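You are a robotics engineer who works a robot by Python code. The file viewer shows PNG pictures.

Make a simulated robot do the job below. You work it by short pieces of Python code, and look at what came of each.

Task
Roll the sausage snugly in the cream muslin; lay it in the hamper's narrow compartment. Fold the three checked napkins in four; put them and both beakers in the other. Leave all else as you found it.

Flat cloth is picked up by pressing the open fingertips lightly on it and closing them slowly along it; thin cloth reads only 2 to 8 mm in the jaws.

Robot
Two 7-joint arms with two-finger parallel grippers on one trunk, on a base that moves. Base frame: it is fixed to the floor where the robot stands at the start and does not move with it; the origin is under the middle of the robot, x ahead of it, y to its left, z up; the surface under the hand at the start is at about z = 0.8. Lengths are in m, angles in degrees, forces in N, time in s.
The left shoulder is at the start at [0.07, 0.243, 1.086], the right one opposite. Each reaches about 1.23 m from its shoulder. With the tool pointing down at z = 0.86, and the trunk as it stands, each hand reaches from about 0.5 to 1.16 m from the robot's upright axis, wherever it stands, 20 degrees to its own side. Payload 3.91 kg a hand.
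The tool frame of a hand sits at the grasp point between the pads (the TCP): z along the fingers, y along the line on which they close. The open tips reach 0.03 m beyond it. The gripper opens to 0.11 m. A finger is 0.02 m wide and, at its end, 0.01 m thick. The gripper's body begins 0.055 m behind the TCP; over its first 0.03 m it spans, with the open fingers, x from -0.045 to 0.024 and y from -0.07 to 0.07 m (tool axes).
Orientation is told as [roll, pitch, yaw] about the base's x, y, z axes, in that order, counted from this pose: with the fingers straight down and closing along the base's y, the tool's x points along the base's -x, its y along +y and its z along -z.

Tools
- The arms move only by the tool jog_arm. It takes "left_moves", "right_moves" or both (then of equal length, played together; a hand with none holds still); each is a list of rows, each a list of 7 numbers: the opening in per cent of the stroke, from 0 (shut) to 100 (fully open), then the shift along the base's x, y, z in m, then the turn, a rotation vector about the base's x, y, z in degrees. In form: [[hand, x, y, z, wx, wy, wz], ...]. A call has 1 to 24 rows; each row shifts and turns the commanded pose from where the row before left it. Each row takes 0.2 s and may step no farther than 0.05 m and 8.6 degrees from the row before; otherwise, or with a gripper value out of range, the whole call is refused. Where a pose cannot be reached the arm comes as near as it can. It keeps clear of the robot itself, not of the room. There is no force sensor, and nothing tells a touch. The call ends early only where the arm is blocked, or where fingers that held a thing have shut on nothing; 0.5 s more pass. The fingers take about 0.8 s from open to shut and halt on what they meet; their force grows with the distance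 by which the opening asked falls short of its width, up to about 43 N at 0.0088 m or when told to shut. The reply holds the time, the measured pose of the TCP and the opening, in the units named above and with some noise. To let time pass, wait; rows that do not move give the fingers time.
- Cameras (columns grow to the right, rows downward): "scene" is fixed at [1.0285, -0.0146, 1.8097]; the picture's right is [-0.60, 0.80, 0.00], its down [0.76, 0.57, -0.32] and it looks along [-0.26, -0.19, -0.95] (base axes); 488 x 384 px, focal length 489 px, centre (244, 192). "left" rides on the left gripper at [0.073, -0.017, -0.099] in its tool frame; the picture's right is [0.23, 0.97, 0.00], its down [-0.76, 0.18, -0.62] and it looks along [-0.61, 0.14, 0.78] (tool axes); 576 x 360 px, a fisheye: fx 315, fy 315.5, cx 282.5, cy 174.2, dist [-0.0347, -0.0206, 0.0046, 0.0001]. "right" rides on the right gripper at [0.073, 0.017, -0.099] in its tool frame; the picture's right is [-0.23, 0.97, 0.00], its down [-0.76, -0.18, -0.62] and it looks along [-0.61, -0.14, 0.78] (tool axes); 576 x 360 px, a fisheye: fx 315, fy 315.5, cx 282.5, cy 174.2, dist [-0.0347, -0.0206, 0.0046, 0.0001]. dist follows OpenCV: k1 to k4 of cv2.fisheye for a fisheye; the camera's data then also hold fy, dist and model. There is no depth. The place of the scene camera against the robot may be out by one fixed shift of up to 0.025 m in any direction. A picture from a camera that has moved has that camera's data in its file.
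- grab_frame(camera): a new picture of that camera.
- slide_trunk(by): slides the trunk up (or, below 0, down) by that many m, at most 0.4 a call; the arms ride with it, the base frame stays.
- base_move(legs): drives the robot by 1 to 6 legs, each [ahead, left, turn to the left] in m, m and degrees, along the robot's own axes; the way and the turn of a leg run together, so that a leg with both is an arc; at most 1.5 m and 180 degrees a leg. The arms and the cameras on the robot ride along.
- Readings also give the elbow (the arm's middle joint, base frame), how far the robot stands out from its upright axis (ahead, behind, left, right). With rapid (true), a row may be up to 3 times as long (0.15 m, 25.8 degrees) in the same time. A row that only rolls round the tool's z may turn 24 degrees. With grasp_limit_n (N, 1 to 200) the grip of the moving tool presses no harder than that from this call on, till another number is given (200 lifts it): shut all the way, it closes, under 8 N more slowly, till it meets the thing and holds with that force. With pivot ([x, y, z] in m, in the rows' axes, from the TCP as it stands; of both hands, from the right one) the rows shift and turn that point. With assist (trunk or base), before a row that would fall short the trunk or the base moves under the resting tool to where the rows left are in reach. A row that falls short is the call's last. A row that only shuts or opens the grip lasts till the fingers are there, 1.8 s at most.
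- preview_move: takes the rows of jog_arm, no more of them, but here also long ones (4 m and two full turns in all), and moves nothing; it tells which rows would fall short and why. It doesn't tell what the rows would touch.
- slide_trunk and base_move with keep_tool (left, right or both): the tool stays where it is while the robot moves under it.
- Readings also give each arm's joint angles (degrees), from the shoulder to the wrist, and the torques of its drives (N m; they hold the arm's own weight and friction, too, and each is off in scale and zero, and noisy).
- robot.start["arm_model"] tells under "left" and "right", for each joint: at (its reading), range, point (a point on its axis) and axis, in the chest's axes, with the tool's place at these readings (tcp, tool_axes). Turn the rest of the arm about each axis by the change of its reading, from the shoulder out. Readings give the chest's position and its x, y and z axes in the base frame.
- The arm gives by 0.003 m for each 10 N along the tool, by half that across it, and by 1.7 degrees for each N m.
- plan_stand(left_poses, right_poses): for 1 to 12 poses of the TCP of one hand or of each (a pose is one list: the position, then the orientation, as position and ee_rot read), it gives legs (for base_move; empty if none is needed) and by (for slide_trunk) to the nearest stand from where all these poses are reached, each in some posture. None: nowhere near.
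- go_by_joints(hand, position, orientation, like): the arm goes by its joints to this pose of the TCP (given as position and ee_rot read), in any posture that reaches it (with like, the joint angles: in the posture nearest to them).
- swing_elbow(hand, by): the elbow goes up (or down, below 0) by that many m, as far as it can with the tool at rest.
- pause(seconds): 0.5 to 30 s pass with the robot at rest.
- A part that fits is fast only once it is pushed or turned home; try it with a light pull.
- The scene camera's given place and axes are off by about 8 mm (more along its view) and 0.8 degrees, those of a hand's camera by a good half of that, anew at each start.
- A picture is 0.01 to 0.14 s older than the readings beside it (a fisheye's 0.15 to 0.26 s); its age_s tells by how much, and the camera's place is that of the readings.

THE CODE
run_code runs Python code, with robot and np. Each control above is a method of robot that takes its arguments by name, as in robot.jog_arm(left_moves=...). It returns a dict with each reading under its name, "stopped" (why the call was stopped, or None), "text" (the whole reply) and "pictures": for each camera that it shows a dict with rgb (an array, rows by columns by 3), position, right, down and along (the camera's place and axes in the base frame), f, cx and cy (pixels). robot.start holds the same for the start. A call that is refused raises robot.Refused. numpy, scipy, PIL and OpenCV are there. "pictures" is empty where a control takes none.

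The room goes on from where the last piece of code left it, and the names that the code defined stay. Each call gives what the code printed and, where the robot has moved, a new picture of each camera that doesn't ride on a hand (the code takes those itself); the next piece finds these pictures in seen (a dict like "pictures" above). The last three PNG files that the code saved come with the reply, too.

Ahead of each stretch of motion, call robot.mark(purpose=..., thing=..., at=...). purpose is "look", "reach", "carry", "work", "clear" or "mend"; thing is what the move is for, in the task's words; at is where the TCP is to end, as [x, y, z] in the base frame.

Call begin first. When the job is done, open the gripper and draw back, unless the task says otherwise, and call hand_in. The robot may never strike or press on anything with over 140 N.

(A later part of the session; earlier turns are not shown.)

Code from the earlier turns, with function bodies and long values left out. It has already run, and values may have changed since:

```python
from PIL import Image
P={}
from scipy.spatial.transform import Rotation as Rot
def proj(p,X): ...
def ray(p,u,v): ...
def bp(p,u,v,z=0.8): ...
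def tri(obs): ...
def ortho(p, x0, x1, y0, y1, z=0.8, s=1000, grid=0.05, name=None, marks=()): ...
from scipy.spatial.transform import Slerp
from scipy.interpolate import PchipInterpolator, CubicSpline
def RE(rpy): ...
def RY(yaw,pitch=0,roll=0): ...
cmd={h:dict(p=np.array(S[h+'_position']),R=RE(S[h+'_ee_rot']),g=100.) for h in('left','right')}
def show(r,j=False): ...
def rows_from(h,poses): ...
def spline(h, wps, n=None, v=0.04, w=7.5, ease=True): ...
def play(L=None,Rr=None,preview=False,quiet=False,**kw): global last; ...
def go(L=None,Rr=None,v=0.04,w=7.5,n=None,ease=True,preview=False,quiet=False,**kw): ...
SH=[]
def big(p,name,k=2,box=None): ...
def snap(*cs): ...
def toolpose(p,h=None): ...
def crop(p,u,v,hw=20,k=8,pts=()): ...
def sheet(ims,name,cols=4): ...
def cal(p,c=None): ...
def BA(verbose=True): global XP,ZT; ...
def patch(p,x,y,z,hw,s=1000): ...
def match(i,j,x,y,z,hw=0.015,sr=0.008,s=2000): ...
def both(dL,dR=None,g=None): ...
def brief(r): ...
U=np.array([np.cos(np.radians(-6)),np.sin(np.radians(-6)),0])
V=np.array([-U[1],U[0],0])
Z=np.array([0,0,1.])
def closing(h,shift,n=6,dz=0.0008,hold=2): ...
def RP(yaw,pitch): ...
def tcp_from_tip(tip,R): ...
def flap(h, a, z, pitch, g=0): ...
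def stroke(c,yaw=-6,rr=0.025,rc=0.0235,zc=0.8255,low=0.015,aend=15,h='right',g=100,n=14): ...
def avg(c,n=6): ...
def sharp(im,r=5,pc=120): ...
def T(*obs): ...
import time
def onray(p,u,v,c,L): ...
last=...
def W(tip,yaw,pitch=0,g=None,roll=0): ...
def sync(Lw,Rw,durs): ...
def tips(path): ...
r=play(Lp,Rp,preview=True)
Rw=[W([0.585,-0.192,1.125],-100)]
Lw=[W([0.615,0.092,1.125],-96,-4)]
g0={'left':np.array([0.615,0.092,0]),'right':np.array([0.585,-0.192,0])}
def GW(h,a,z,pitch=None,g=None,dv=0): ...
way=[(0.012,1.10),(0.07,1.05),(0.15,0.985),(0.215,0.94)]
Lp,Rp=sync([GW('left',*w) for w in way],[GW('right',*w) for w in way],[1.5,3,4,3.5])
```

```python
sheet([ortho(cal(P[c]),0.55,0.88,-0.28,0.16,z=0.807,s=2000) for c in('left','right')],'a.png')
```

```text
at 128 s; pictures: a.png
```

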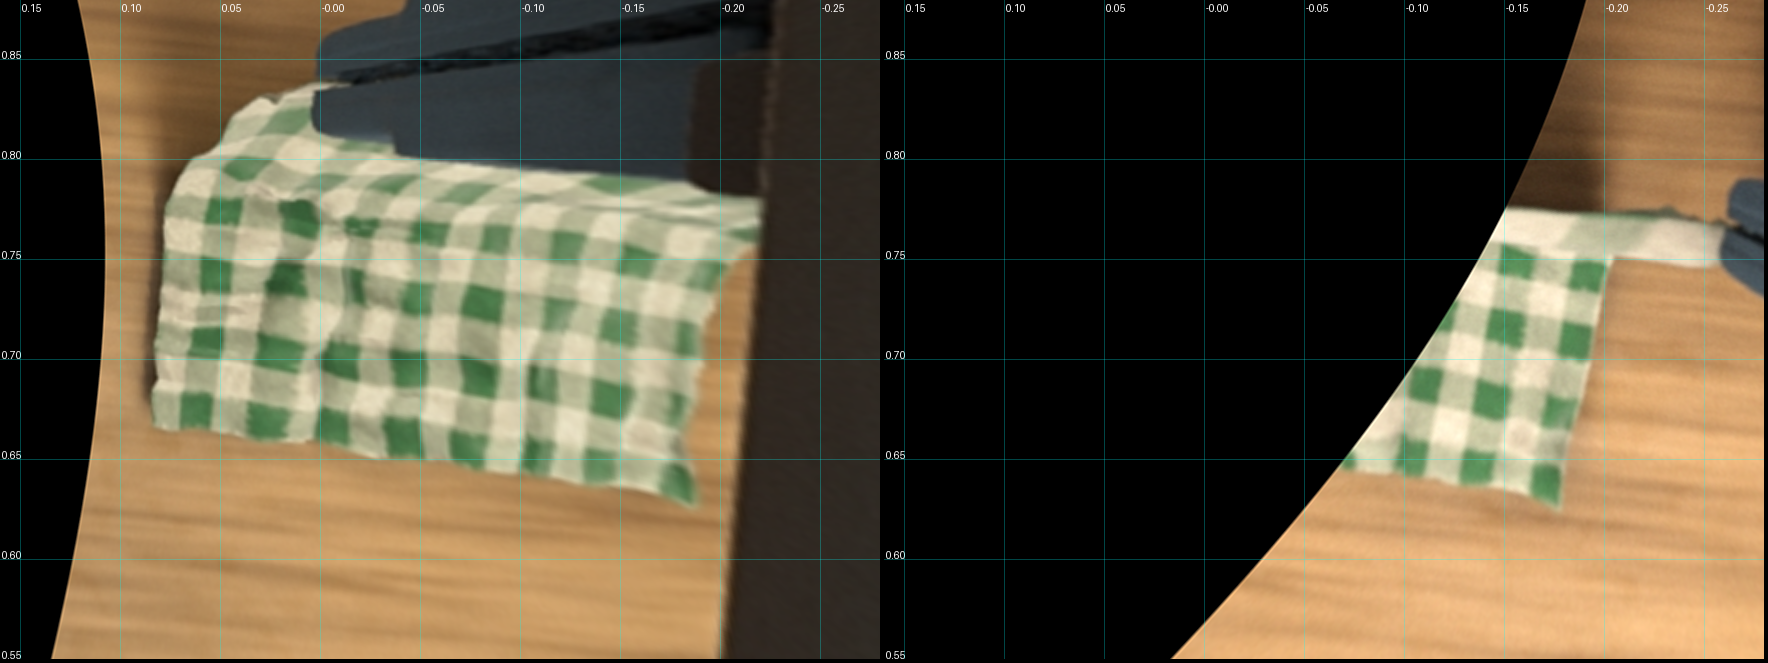

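```python
def W2(tip,yaw,lean=0,az=0,g=None):
    # wrist leans by 'lean' degrees toward azimuth 'az'
    ax=np.array([-np.sin(np.radians(az)),np.cos(np.radians(az)),0])
    R=Rot.from_rotvec(ax*np.radians(lean))*RP(yaw,0); return (tcp_from_tip(tip,R),R,g)
U2_=np.array([np.cos(np.radians(-8.5)),np.sin(np.radians(-8.5)),0])
eL=np.array([0.666,0.074,0])+U2_*0.016; eR=np.array([0.626,-0.188,0])+U2_*0.001
way=[(0.10,0.925,4),(0.04,0.885,12),(0.008,0.845,20),(0.0,0.820,25)]
Lp,Rp=sync([W2(eL+U2_*a+Z*z,-98,l,171.5) for a,z,l in way],[W2(eR+U2_*a+Z*(z+0.003),-100,l,171.5) for a,z,l in way],[3,3,2.5,1.5])
r=play(Lp,Rp,preview=True)
robot.mark(purpose='work',thing='green checked napkin',at=list(Lp[-1][0]))
play(Lp,Rp)
snap('scene','left','right')
sheet([Image.fromarray(P[c]['rgb']).resize((864,540)) for c in('left','right')],'a.png')
ortho(cal(P['scene']),0.48,0.95,-0.35,0.22,z=0.812,s=1800,name='b.png')
```

```text
every row is in reach
t 130.3 stop=None
 left p=[0.6678 0.0732 0.8491] rot=[24.8, -0.1, -98.3] w=0.0015  err=[-1.5 -0.3  1.9]
 right p=[ 0.6133 -0.185   0.8514] rot=[24.6, 0.4, -99.6] w=0.0007  err=[-1.1  1.3  1.2]
at 130 s; pictures: scene, a.png, b.png
```

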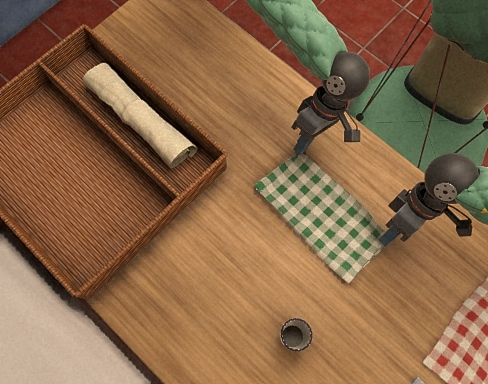

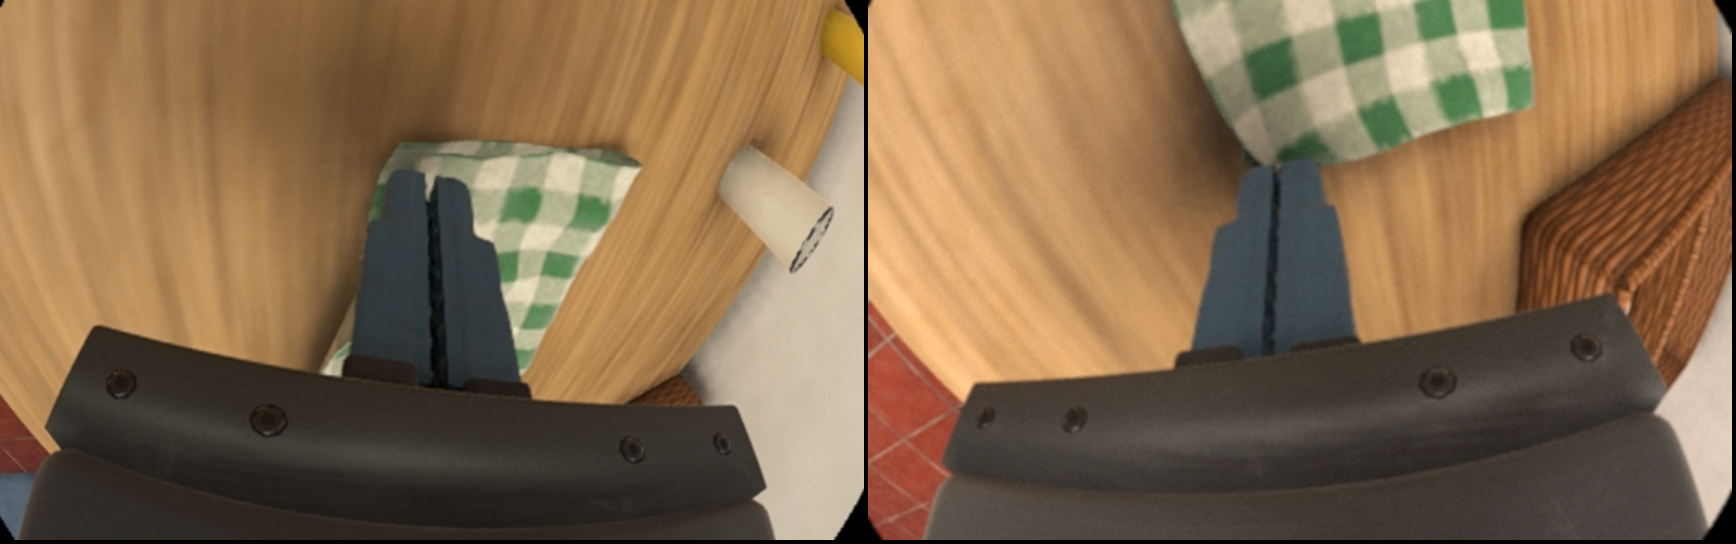

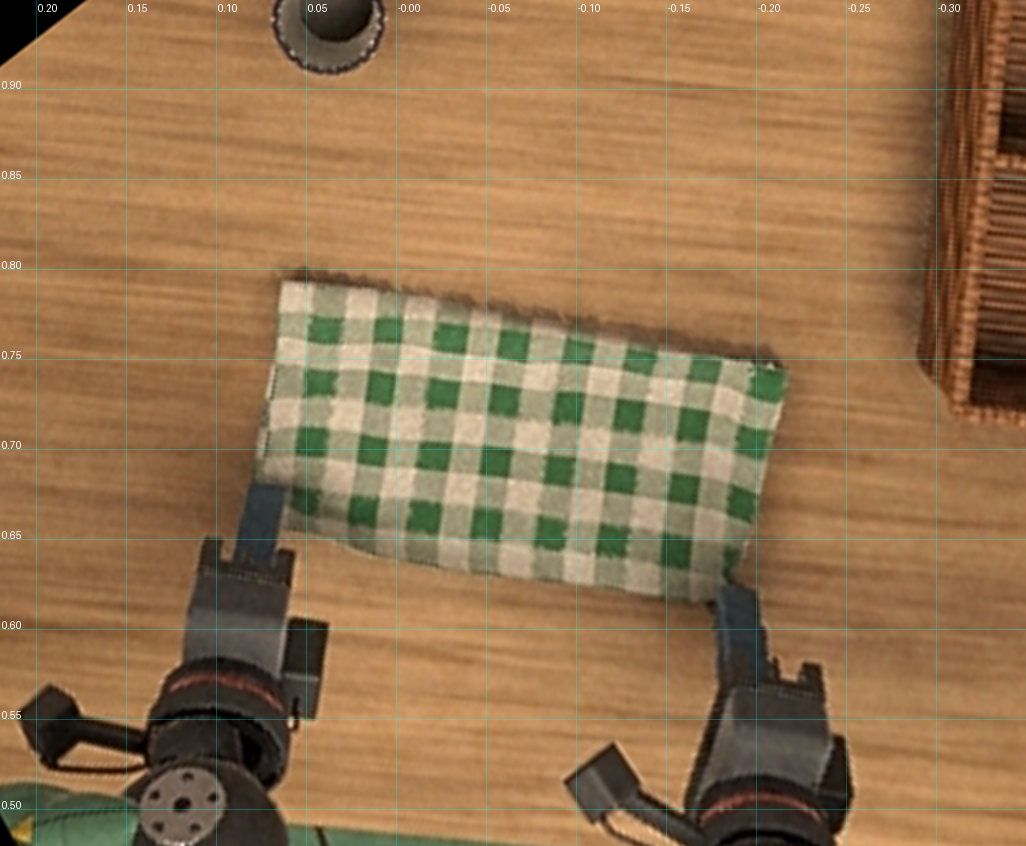

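```python
def shifted(h,d,g=None): return (cmd[h]['p']+np.array(d),cmd[h]['R'],cmd[h]['g'] if g is None else g)
d=U2_*0.009-Z*0.002
play([shifted('left',d)],[shifted('right',d)],quiet=True)
robot.mark(purpose='clear',thing='green checked napkin',at=[0.6,-0.17,0.9])
play([shifted('left',[0,0,0],18)],[shifted('right',[0,0,0],18)],quiet=True)
Lw=[shifted('left',-U2_*0.025+Z*0.025,22),(np.array([0.64,0.13,0.92]),RP(-85,0),30),(np.array([0.66,0.21,0.94]),RP(-40,0),36)]
Rw=[shifted('right',-U2_*0.025+Z*0.025,22),(np.array([0.62,-0.15,0.92]),RP(-70,0),35),(np.array([0.69,-0.065,0.905]),RP(-9,0),45)]
robot.mark(purpose='reach',thing='green checked napkin',at=[0.705,-0.06,0.831])
play(*sync(Lw,Rw,[2,6,8.5]))
snap('scene','left','right')
sheet([Image.fromarray(P[c]['rgb']).resize((864,540)) for c in('left','right')],'a.png')
sheet([ortho(cal(P[c]),0.55,0.88,-0.28,0.16,z=0.812,s=2000) for c in('scene','right')],'b.png')
```

```text
t 137.0 stop=None
 left p=[0.6586 0.2106 0.9412] rot=[-0.2, -0.1, -40.1] w=0.0386  err=[-1.4  0.6  1.2]
 right p=[ 0.6891 -0.0632  0.9059] rot=[0.0, 0.0, -8.9] w=0.0478  err=[-0.9  1.8  0.9]
at 137 s; pictures: scene, a.png, b.png
```

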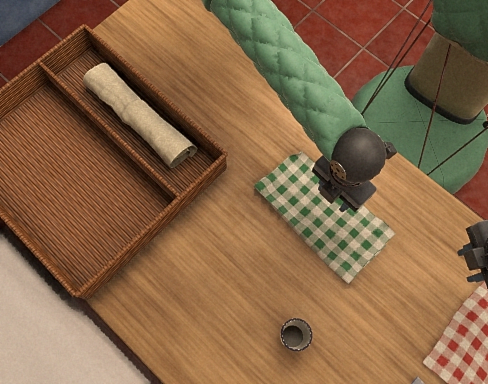

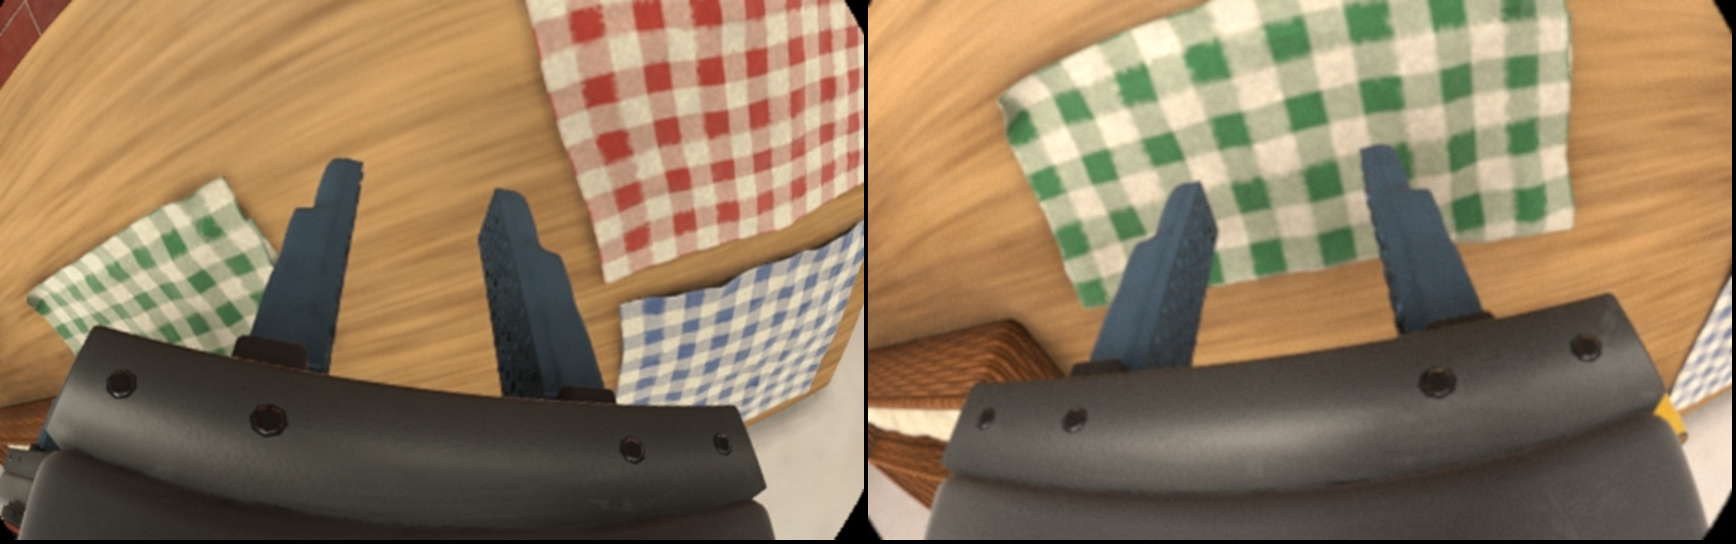

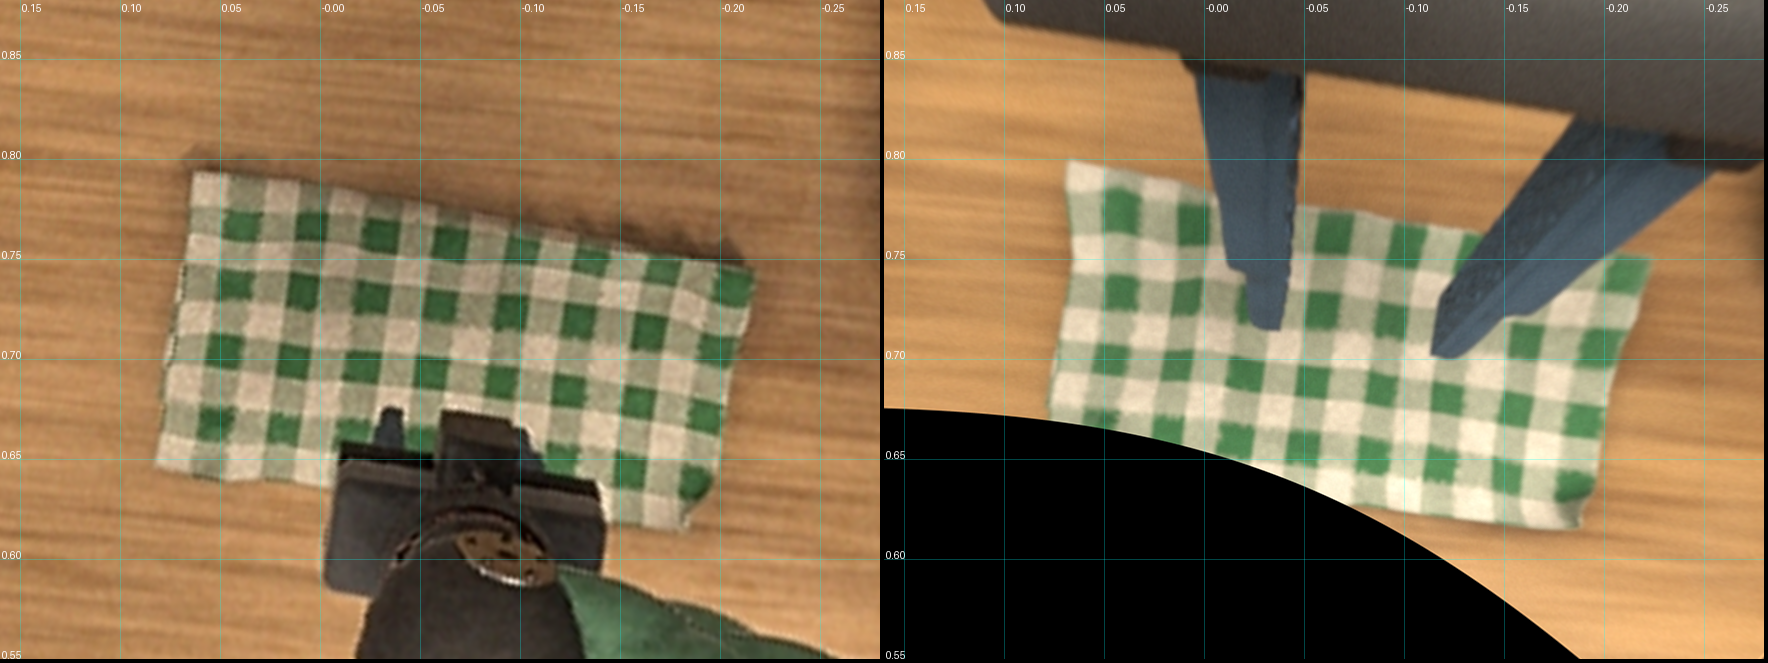

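```python
robot.mark(purpose='reach',thing='green checked napkin',at=[0.703,-0.064,0.832])
go(Rr=[([0.704,-0.0655,0.86],RP(-8.2,0),46),([0.704,-0.0655,0.8275],None,46)],v=0.02,quiet=True); brief(last)
robot.mark(purpose='work',thing='green checked napkin',at=[0.703,-0.064,1.0])
r=play(Rr=closing('right',[0,0,0],n=7,dz=0.0003,hold=3),quiet=True); brief(r)
snap('scene','right'); a=P['right']
go(Rr=[([0.704,-0.0655,0.93],None,None)],v=0.022,quiet=True); brief(last)
snap('scene','left','right')
sheet([Image.fromarray(p['rgb']).resize((864,540)) for p in(a,P['right'],P['left'])],'a.png',2)
big(P['scene'],'b.png',5,(230,110,430,300))
```

```text
l z=0.9413 e=[-1.2  0.8  1.3] tq=[38.05, -4.6, 30.96, -4.35] w=0.0386 | r z=0.8313 e=[-1.1  2.6  3.8] tq=[36.38, -1.72, 13.72, -0.82] w=0.0479
l z=0.9416 e=[-1.2  0.7  1.6] tq=[38.28, -4.39, 31.33, -3.47] w=0.0386 | r z=0.8315 e=[-1.   2.2  3.7] tq=[38.31, -2.23, 15.35, -0.95] w=0.0027
l z=0.9415 e=[-1.3  0.4  1.5] tq=[38.82, -6.23, 31.25, -3.69] w=0.0386 | r z=0.9313 e=[-1.4  2.1  1.3] tq=[40.88, -2.99, 18.29, -4.08] w=0.0027
at 144 s; pictures: scene, a.png, b.png
```

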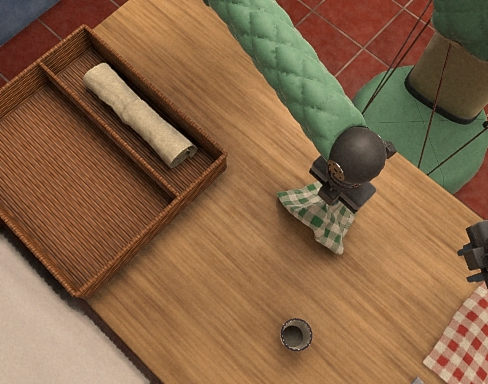

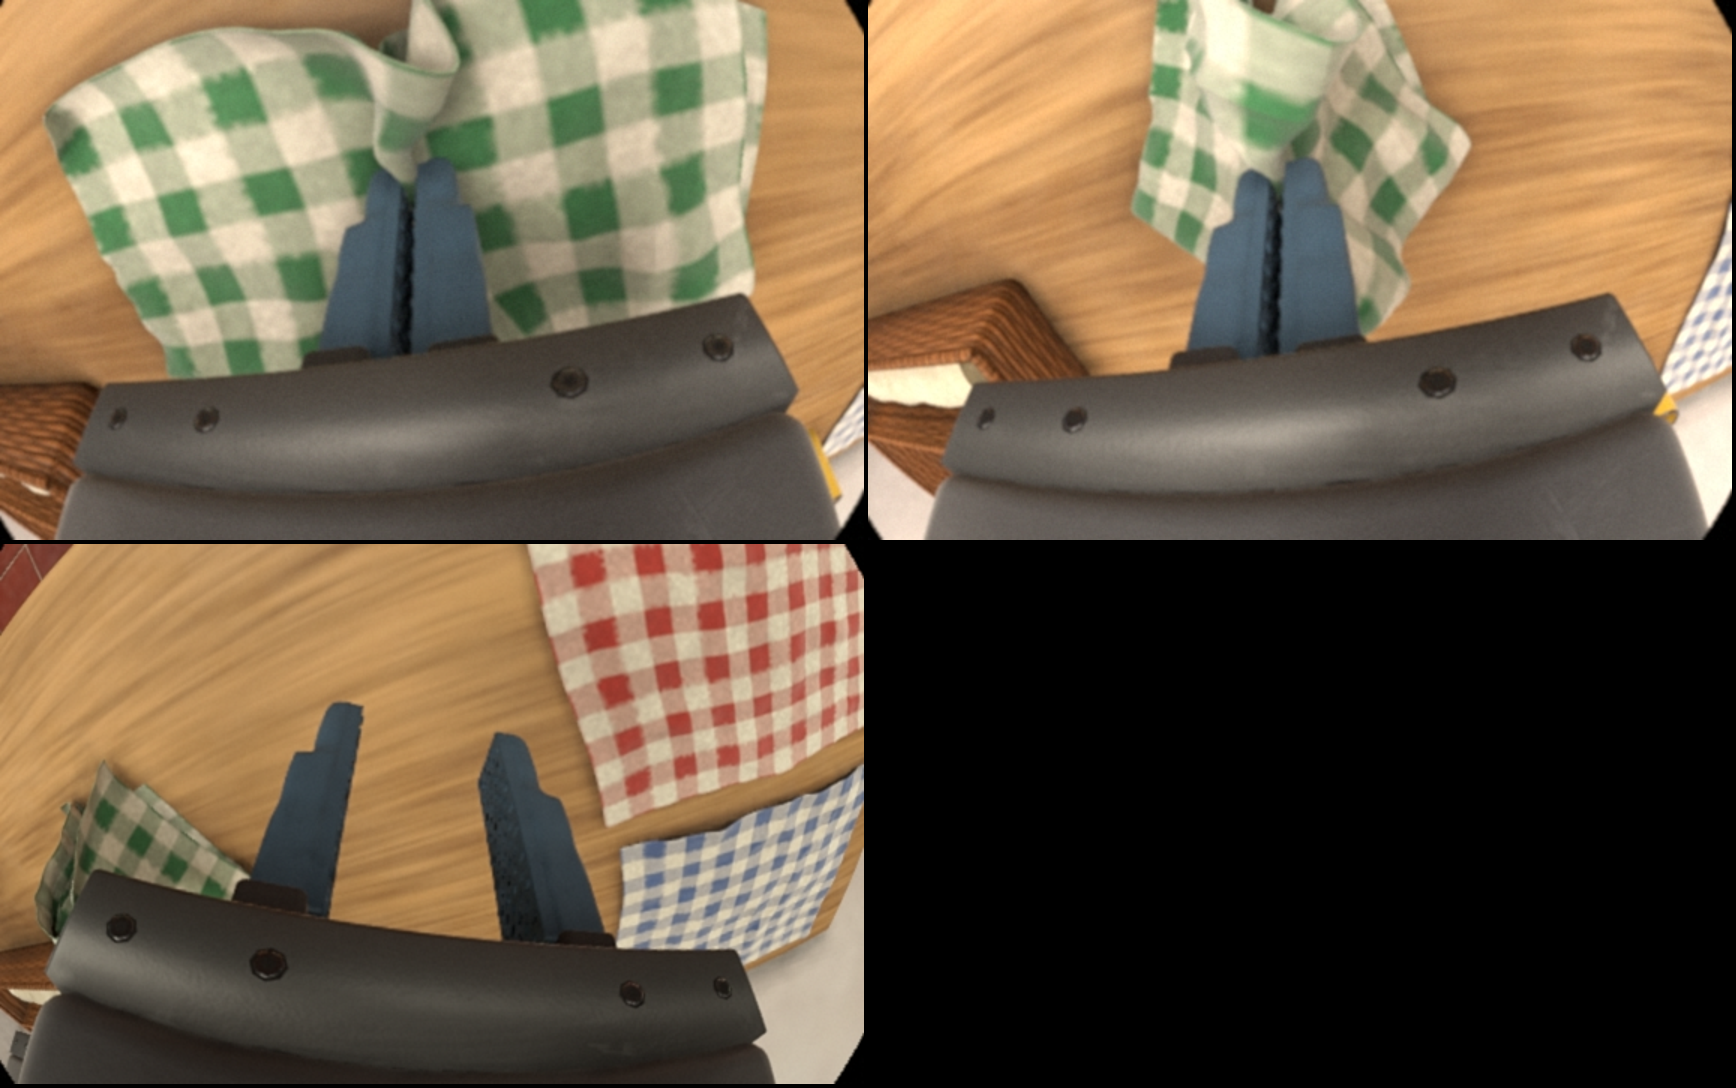

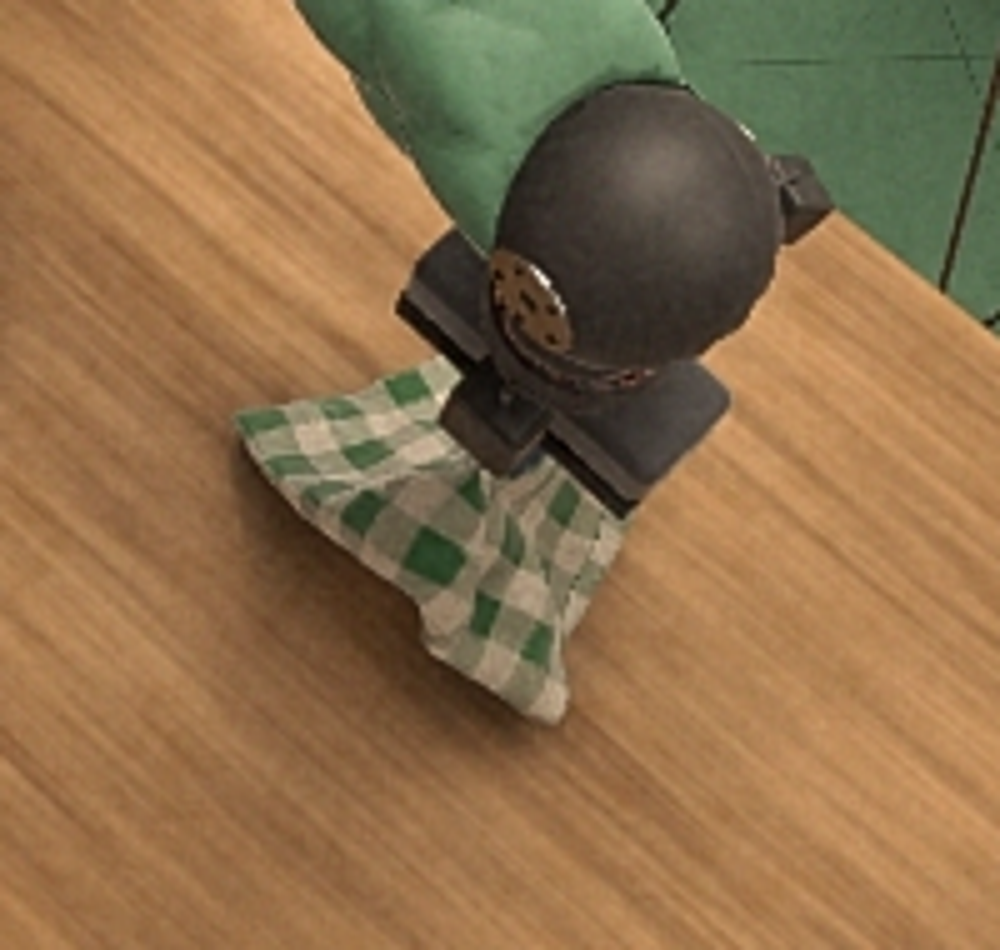

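```python
go(Rr=[([0.704,-0.0655,1.01],None,None)],v=0.022,quiet=True); brief(last)
time.sleep(1.0)
snap('scene','left','right')
sheet([Image.fromarray(p['rgb']).resize((864,540)) for p in(P['right'],P['left'])],'a.png',2)
big(P['scene'],'b.png',5,(230,90,430,280))
```

```text
l z=0.9415 e=[-1.3  0.4  1.5] tq=[39.42, -4.99, 31.57, -4.55] w=0.0386 | r z=1.0115 e=[-0.9  1.3  1.5] tq=[40.78, -4.22, 18.11, -4.89] w=0.0027
at 147 s; pictures: scene, a.png, b.png
```

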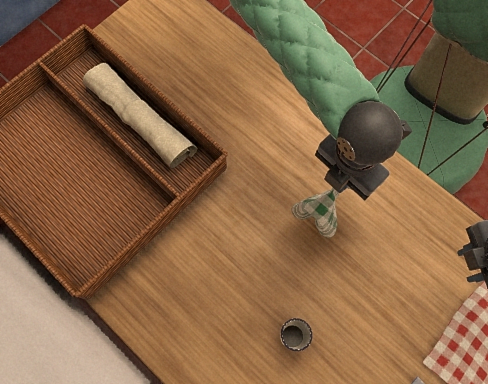

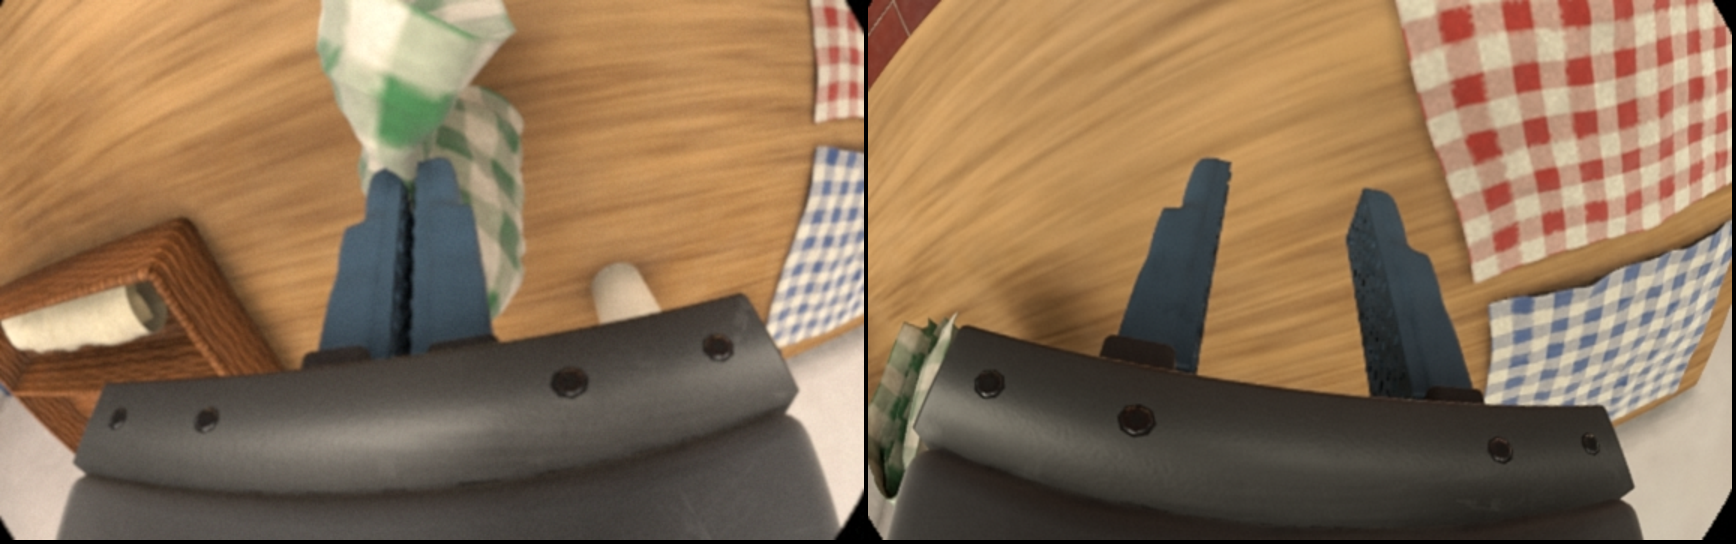

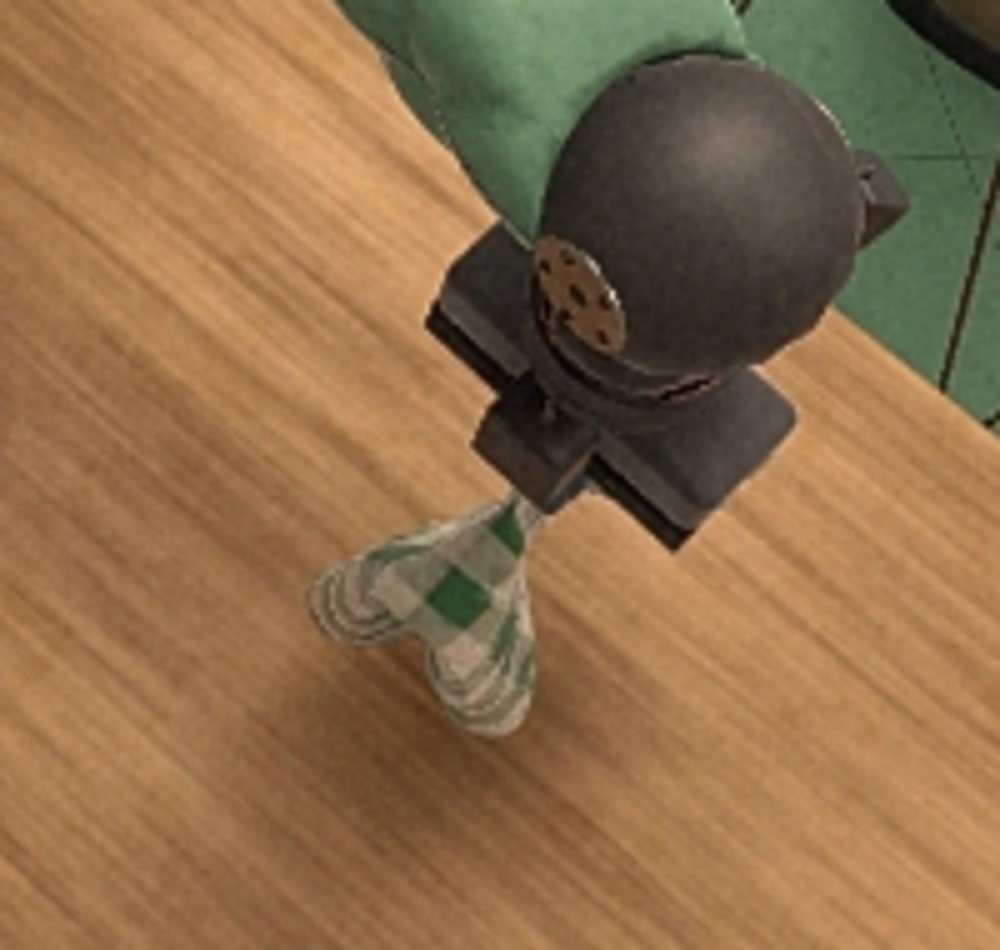

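```python
c=np.array([0.704,-0.0655,0])
way=[(0.004,0.955,0),(-0.03,0.905,6),(-0.085,0.855,16),(-0.125,0.822,25)]
Rw=[W2(c+U2_*a+Z*z,-8.2,l,171.5) for a,z,l in way]
robot.mark(purpose='mend',thing='green checked napkin',at=list(Rw[-1][0]))
_,Rp=sync(None,Rw,[1.5,3,3.5,3])
play(None,Rp,preview=True); play(None,Rp)
snap('scene','left','right')
sheet([Image.fromarray(p['rgb']).resize((864,540)) for p in(P['right'],P['left'])],'a.png',2)
sheet([ortho(cal(P[c]),0.5,0.83,-0.22,0.12,z=0.82,s=2600) for c in('scene','right')],'b.png')
```

```text
every row is in reach
t 149.7 stop=None
 left p=[0.6587 0.2103 0.9415] rot=[-0.2, -0.1, -40.1] w=0.0386  err=[-1.3  0.3  1.5]
 right p=[ 0.567  -0.0442  0.8507] rot=[-0.1, -24.9, -8.0] w=0.0027  err=[-0.8  0.9  1.5]
at 150 s; pictures: scene, a.png, b.png
```

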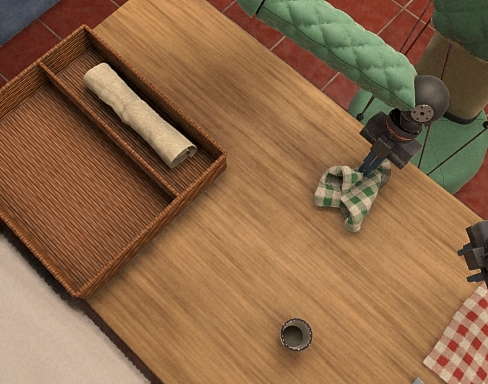

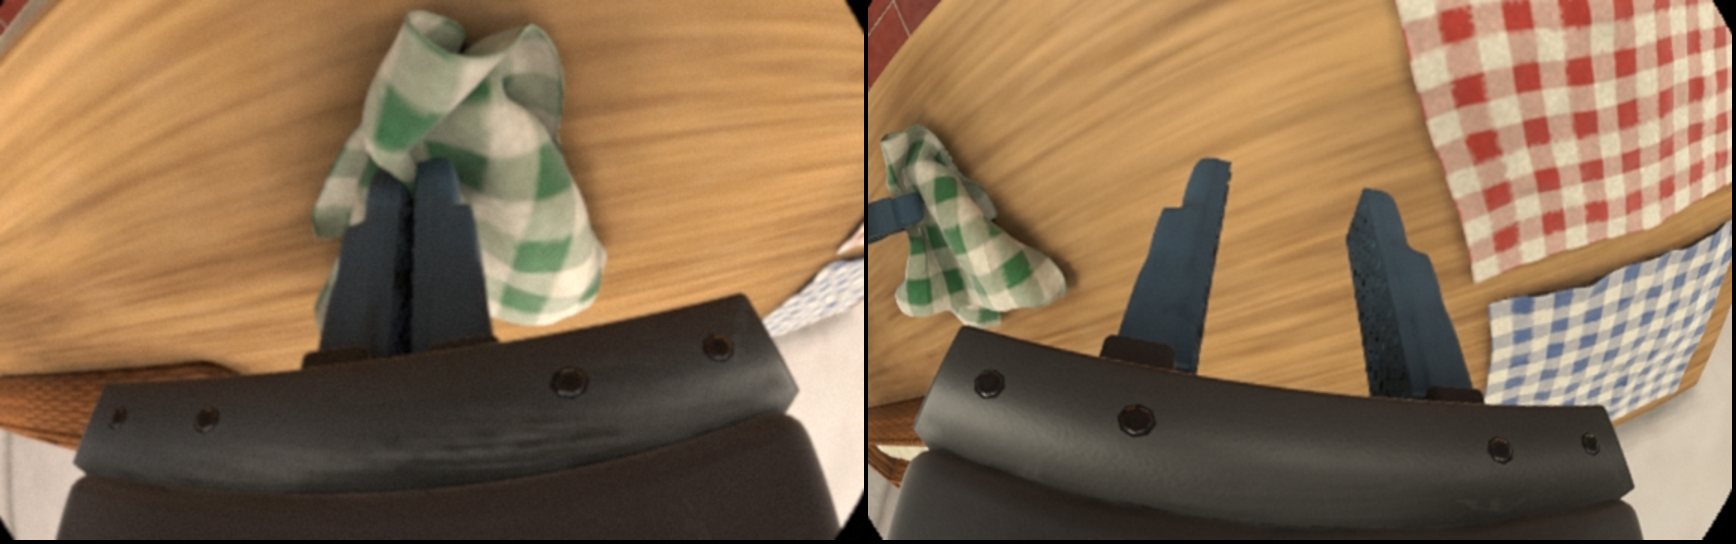

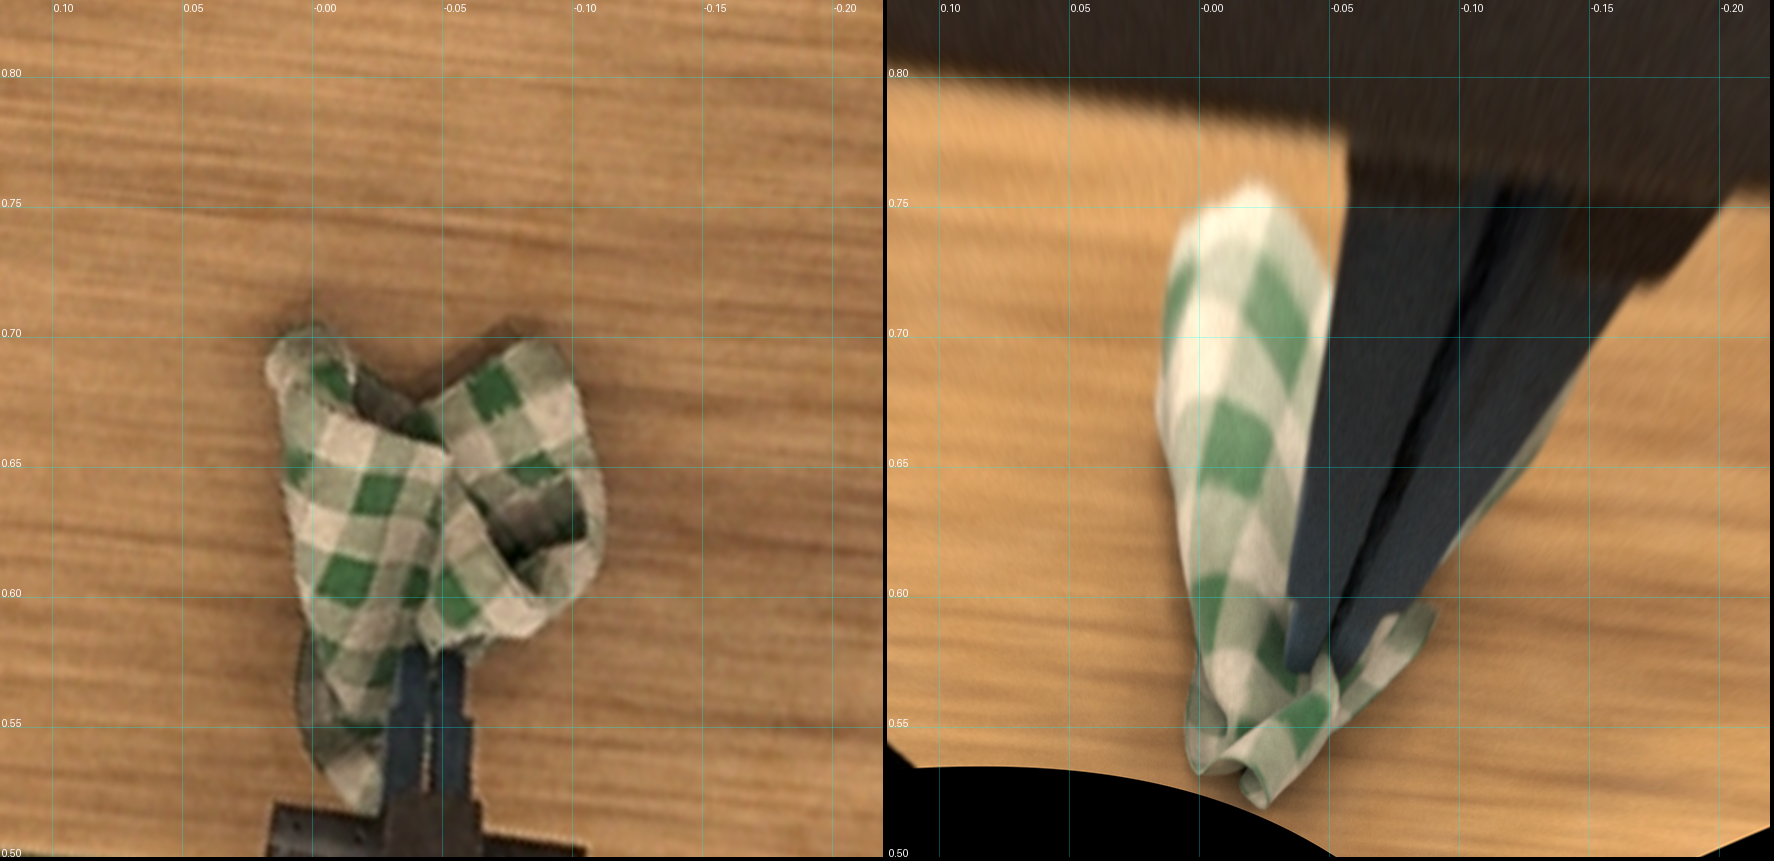

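```python
robot.mark(purpose='mend',thing='green checked napkin',at=[0.57,-0.045,0.93])
play(Rr=[shifted('right',[0,0,0],22)],quiet=True)
go(Rr=[shifted('right',[-0.012,0.002,0.035],35),(np.array([0.555,-0.045,0.925]),RP(-8,-5),70)],v=0.03)
ps=avg('scene',4); pr=avg('right',3); pl=avg('left',3); print(ps['id'],pr['id'],pl['id'])
sheet([sharp(crop(ps,352,198,hw=45,k=9),7,60),sharp(crop(pr,290,160,hw=101,k=4),6,60)],'a.png',2)
sharp(crop(pl,70,150,hw=75,k=6),7,60).save('b.png')
```

```text
t 152.0 stop=None
 left p=[0.6587 0.2105 0.9414] rot=[-0.2, -0.1, -40.1] w=0.0386  err=[-1.3  0.5  1.4]
 right p=[ 0.5545 -0.0434  0.9262] rot=[-0.1, -5.1, -7.8] w=0.0767  err=[-0.5  1.6  1.2]
141 142 143
at 152 s; pictures: scene, a.png, b.png
```

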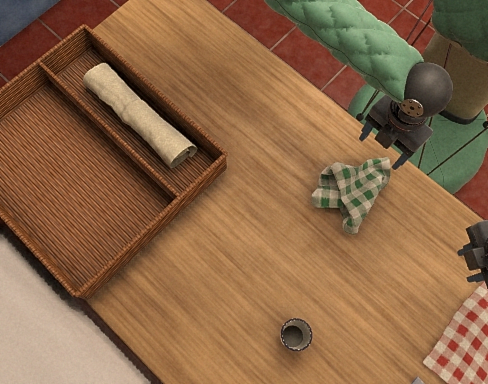

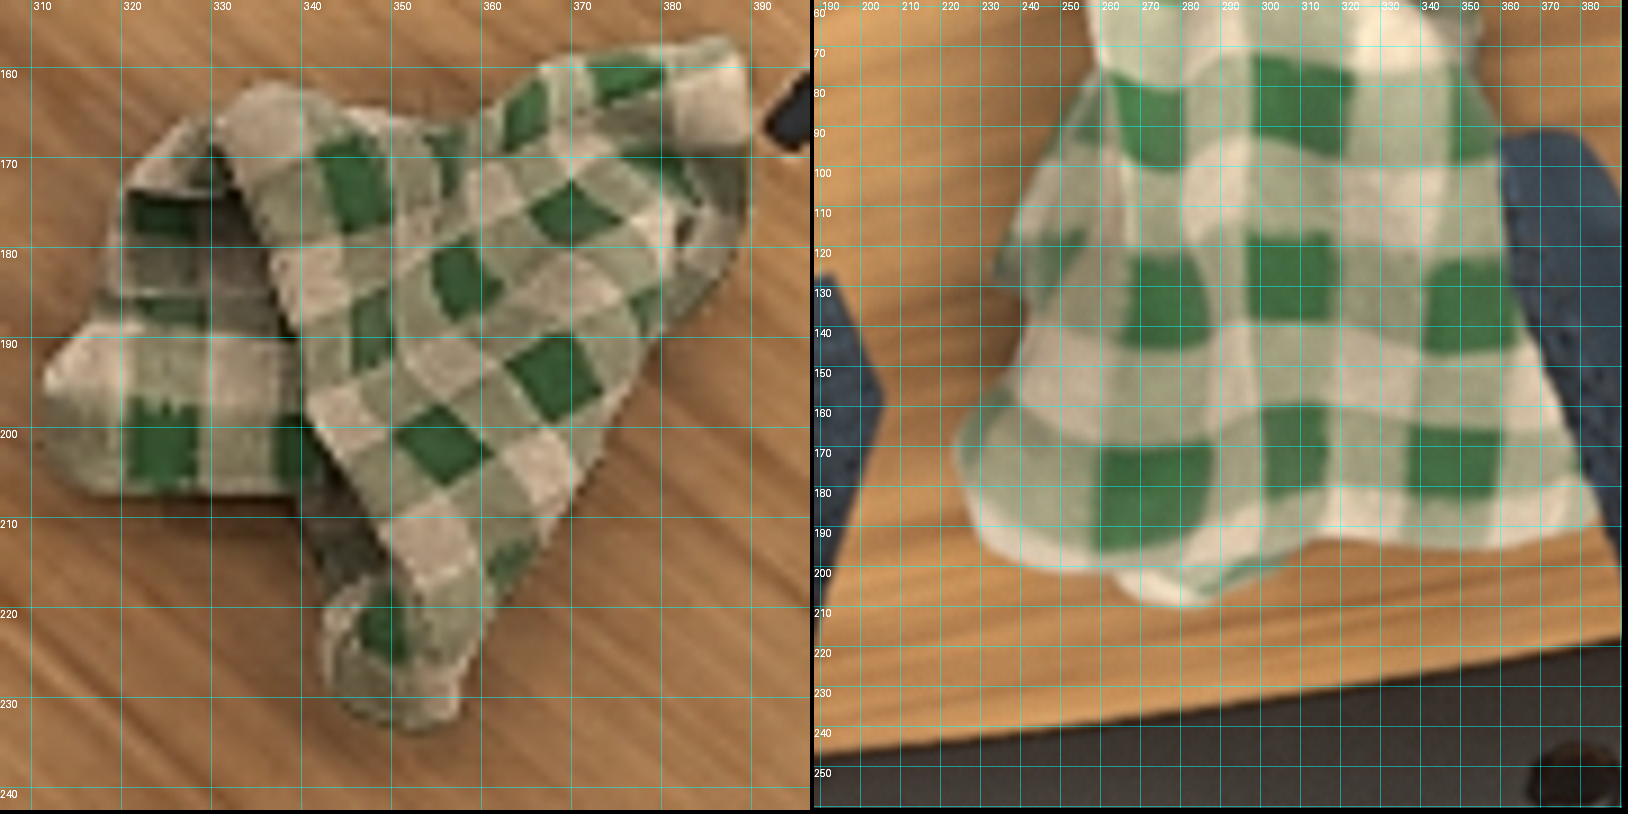

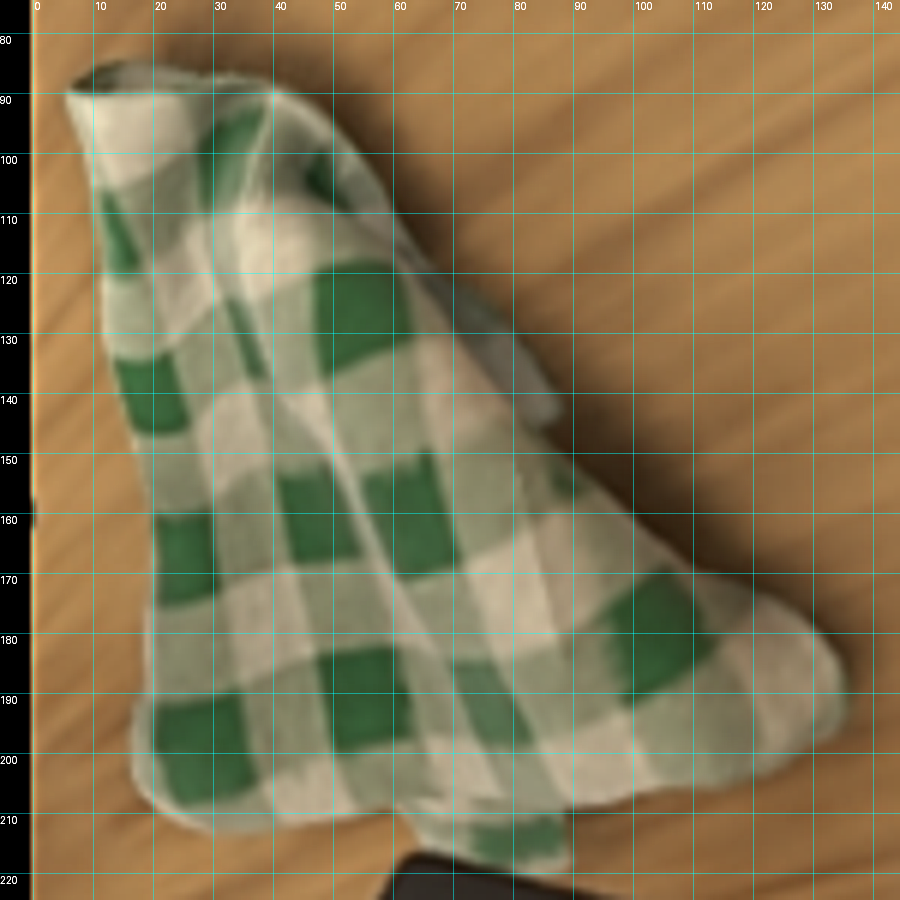

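```python
sheet([sharp(ortho(cal(SH[i]),0.49,0.74,-0.14,0.06,z=0.82,s=3000),6,60).point(lambda v:min(255,v*1.2)) for i in(141,142,143)],'a.png')
big(SH[142],'b.png',2)
print(bp(cal(SH[143]),87,144,0.806))
```

```text
[0.6287 0.0021 0.806 ]
at 152 s; pictures: a.png, b.png
```

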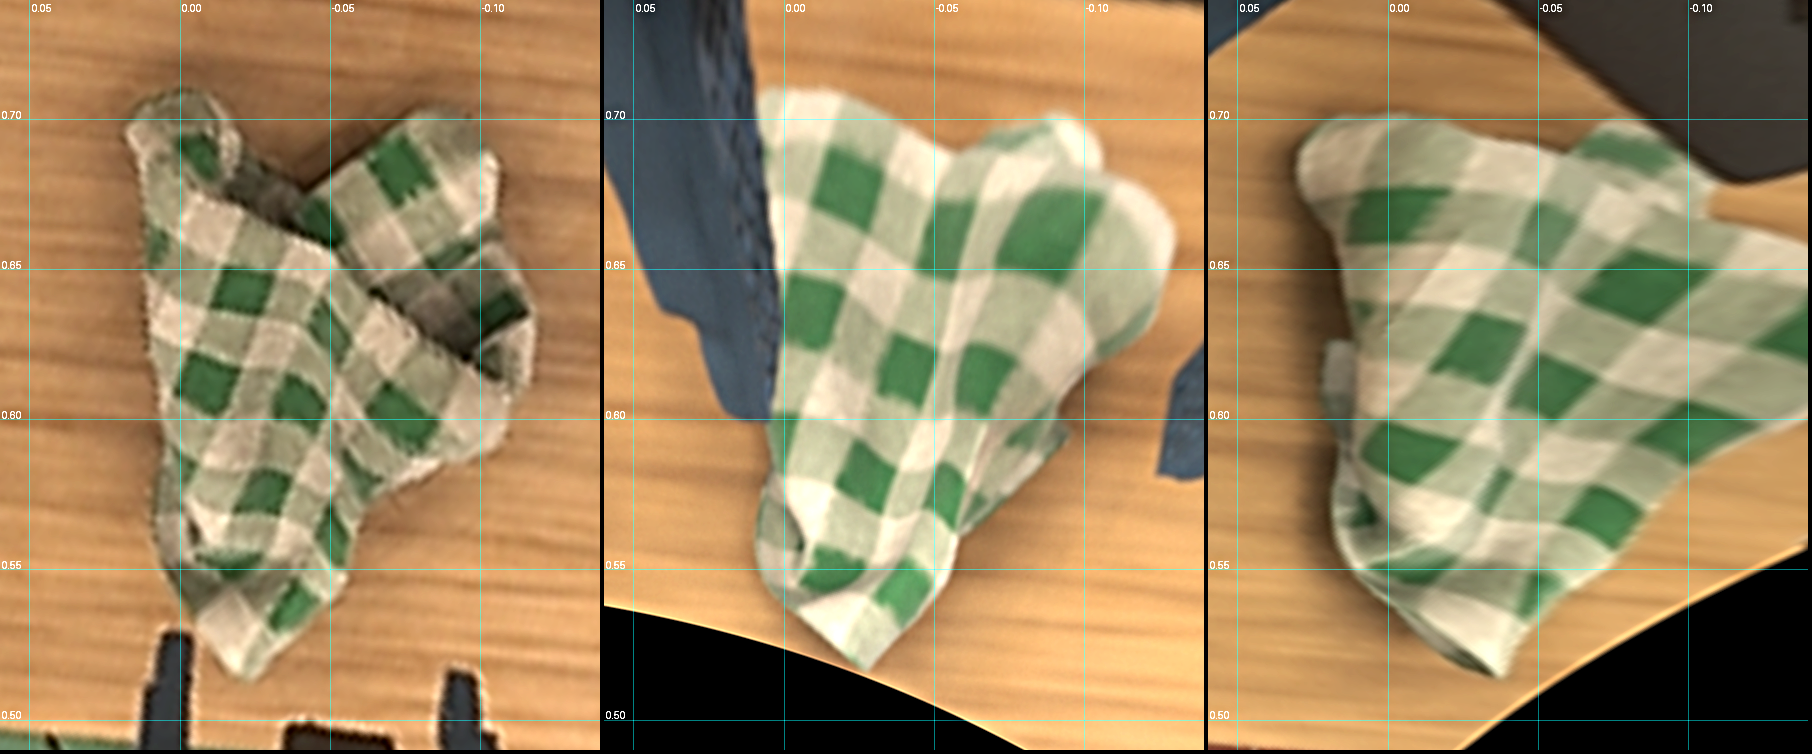

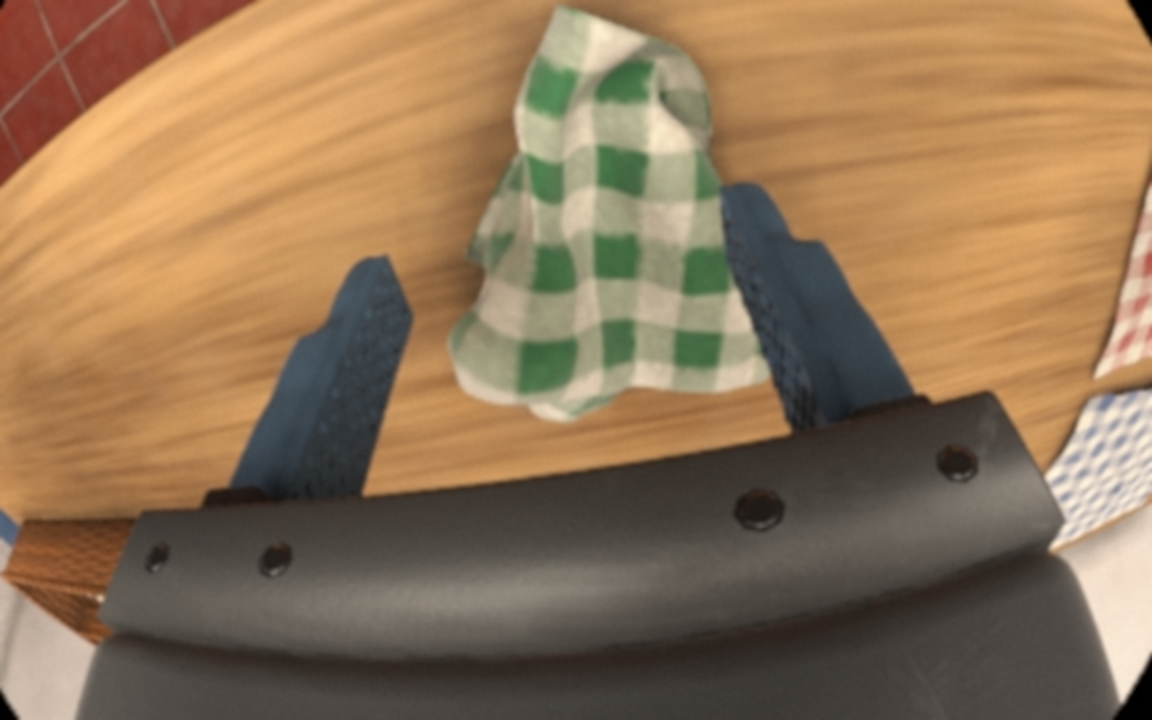

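```python
robot.mark(purpose='mend',thing='green checked napkin',at=[0.612,-0.1,0.832])
go(Rr=[([0.608,-0.098,0.895],RP(-10,0),52),([0.612,-0.101,0.8285],None,50)],v=0.025,quiet=True); brief(last)
r=play(Rr=closing('right',[0,0,0],n=5,dz=0.0005,hold=2),quiet=True); brief(r)
robot.mark(purpose='mend',thing='green checked napkin',at=[0.635,-0.29,0.85])
go(Rr=[([0.614,-0.125,0.865],None,None),([0.625,-0.22,0.87],None,None),([0.635,-0.29,0.85],None,None)],v=0.025)
snap('scene','left','right')
sheet([Image.fromarray(p['rgb']).resize((864,540)) for p in(P['right'],P['left'])],'a.png',2)
sharp(ortho(cal(P['scene']),0.48,0.8,-0.4,0.05,z=0.815,s=2600),6,60).save('b.png')
```

```text
l z=0.9419 e=[-1.9  0.1  1.9] tq=[38.41, -6.25, 30.82, -3.84] w=0.0386 | r z=0.8339 e=[-0.7  1.2  5.4] tq=[29.26, -3.28, 11.06, -0.2] w=0.0551
l z=0.9416 e=[-1.4  0.4  1.6] tq=[38.57, -4.89, 31.26, -3.4] w=0.0386 | r z=0.8340 e=[-0.4  1.9  5. ] tq=[30.56, -3.15, 11.83, 0.22] w=0.0043
t 164.1 stop=None
 left p=[0.6586 0.2089 0.9419] rot=[-0.2, -0.1, -40.1] w=0.0386  err=[-1.4 -1.1  1.9]
 right p=[ 0.6339 -0.2887  0.8513] rot=[-0.1, 0.0, -9.9] w=0.0041  err=[-1.1  1.3  1.3]
at 164 s; pictures: scene, a.png, b.png
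```

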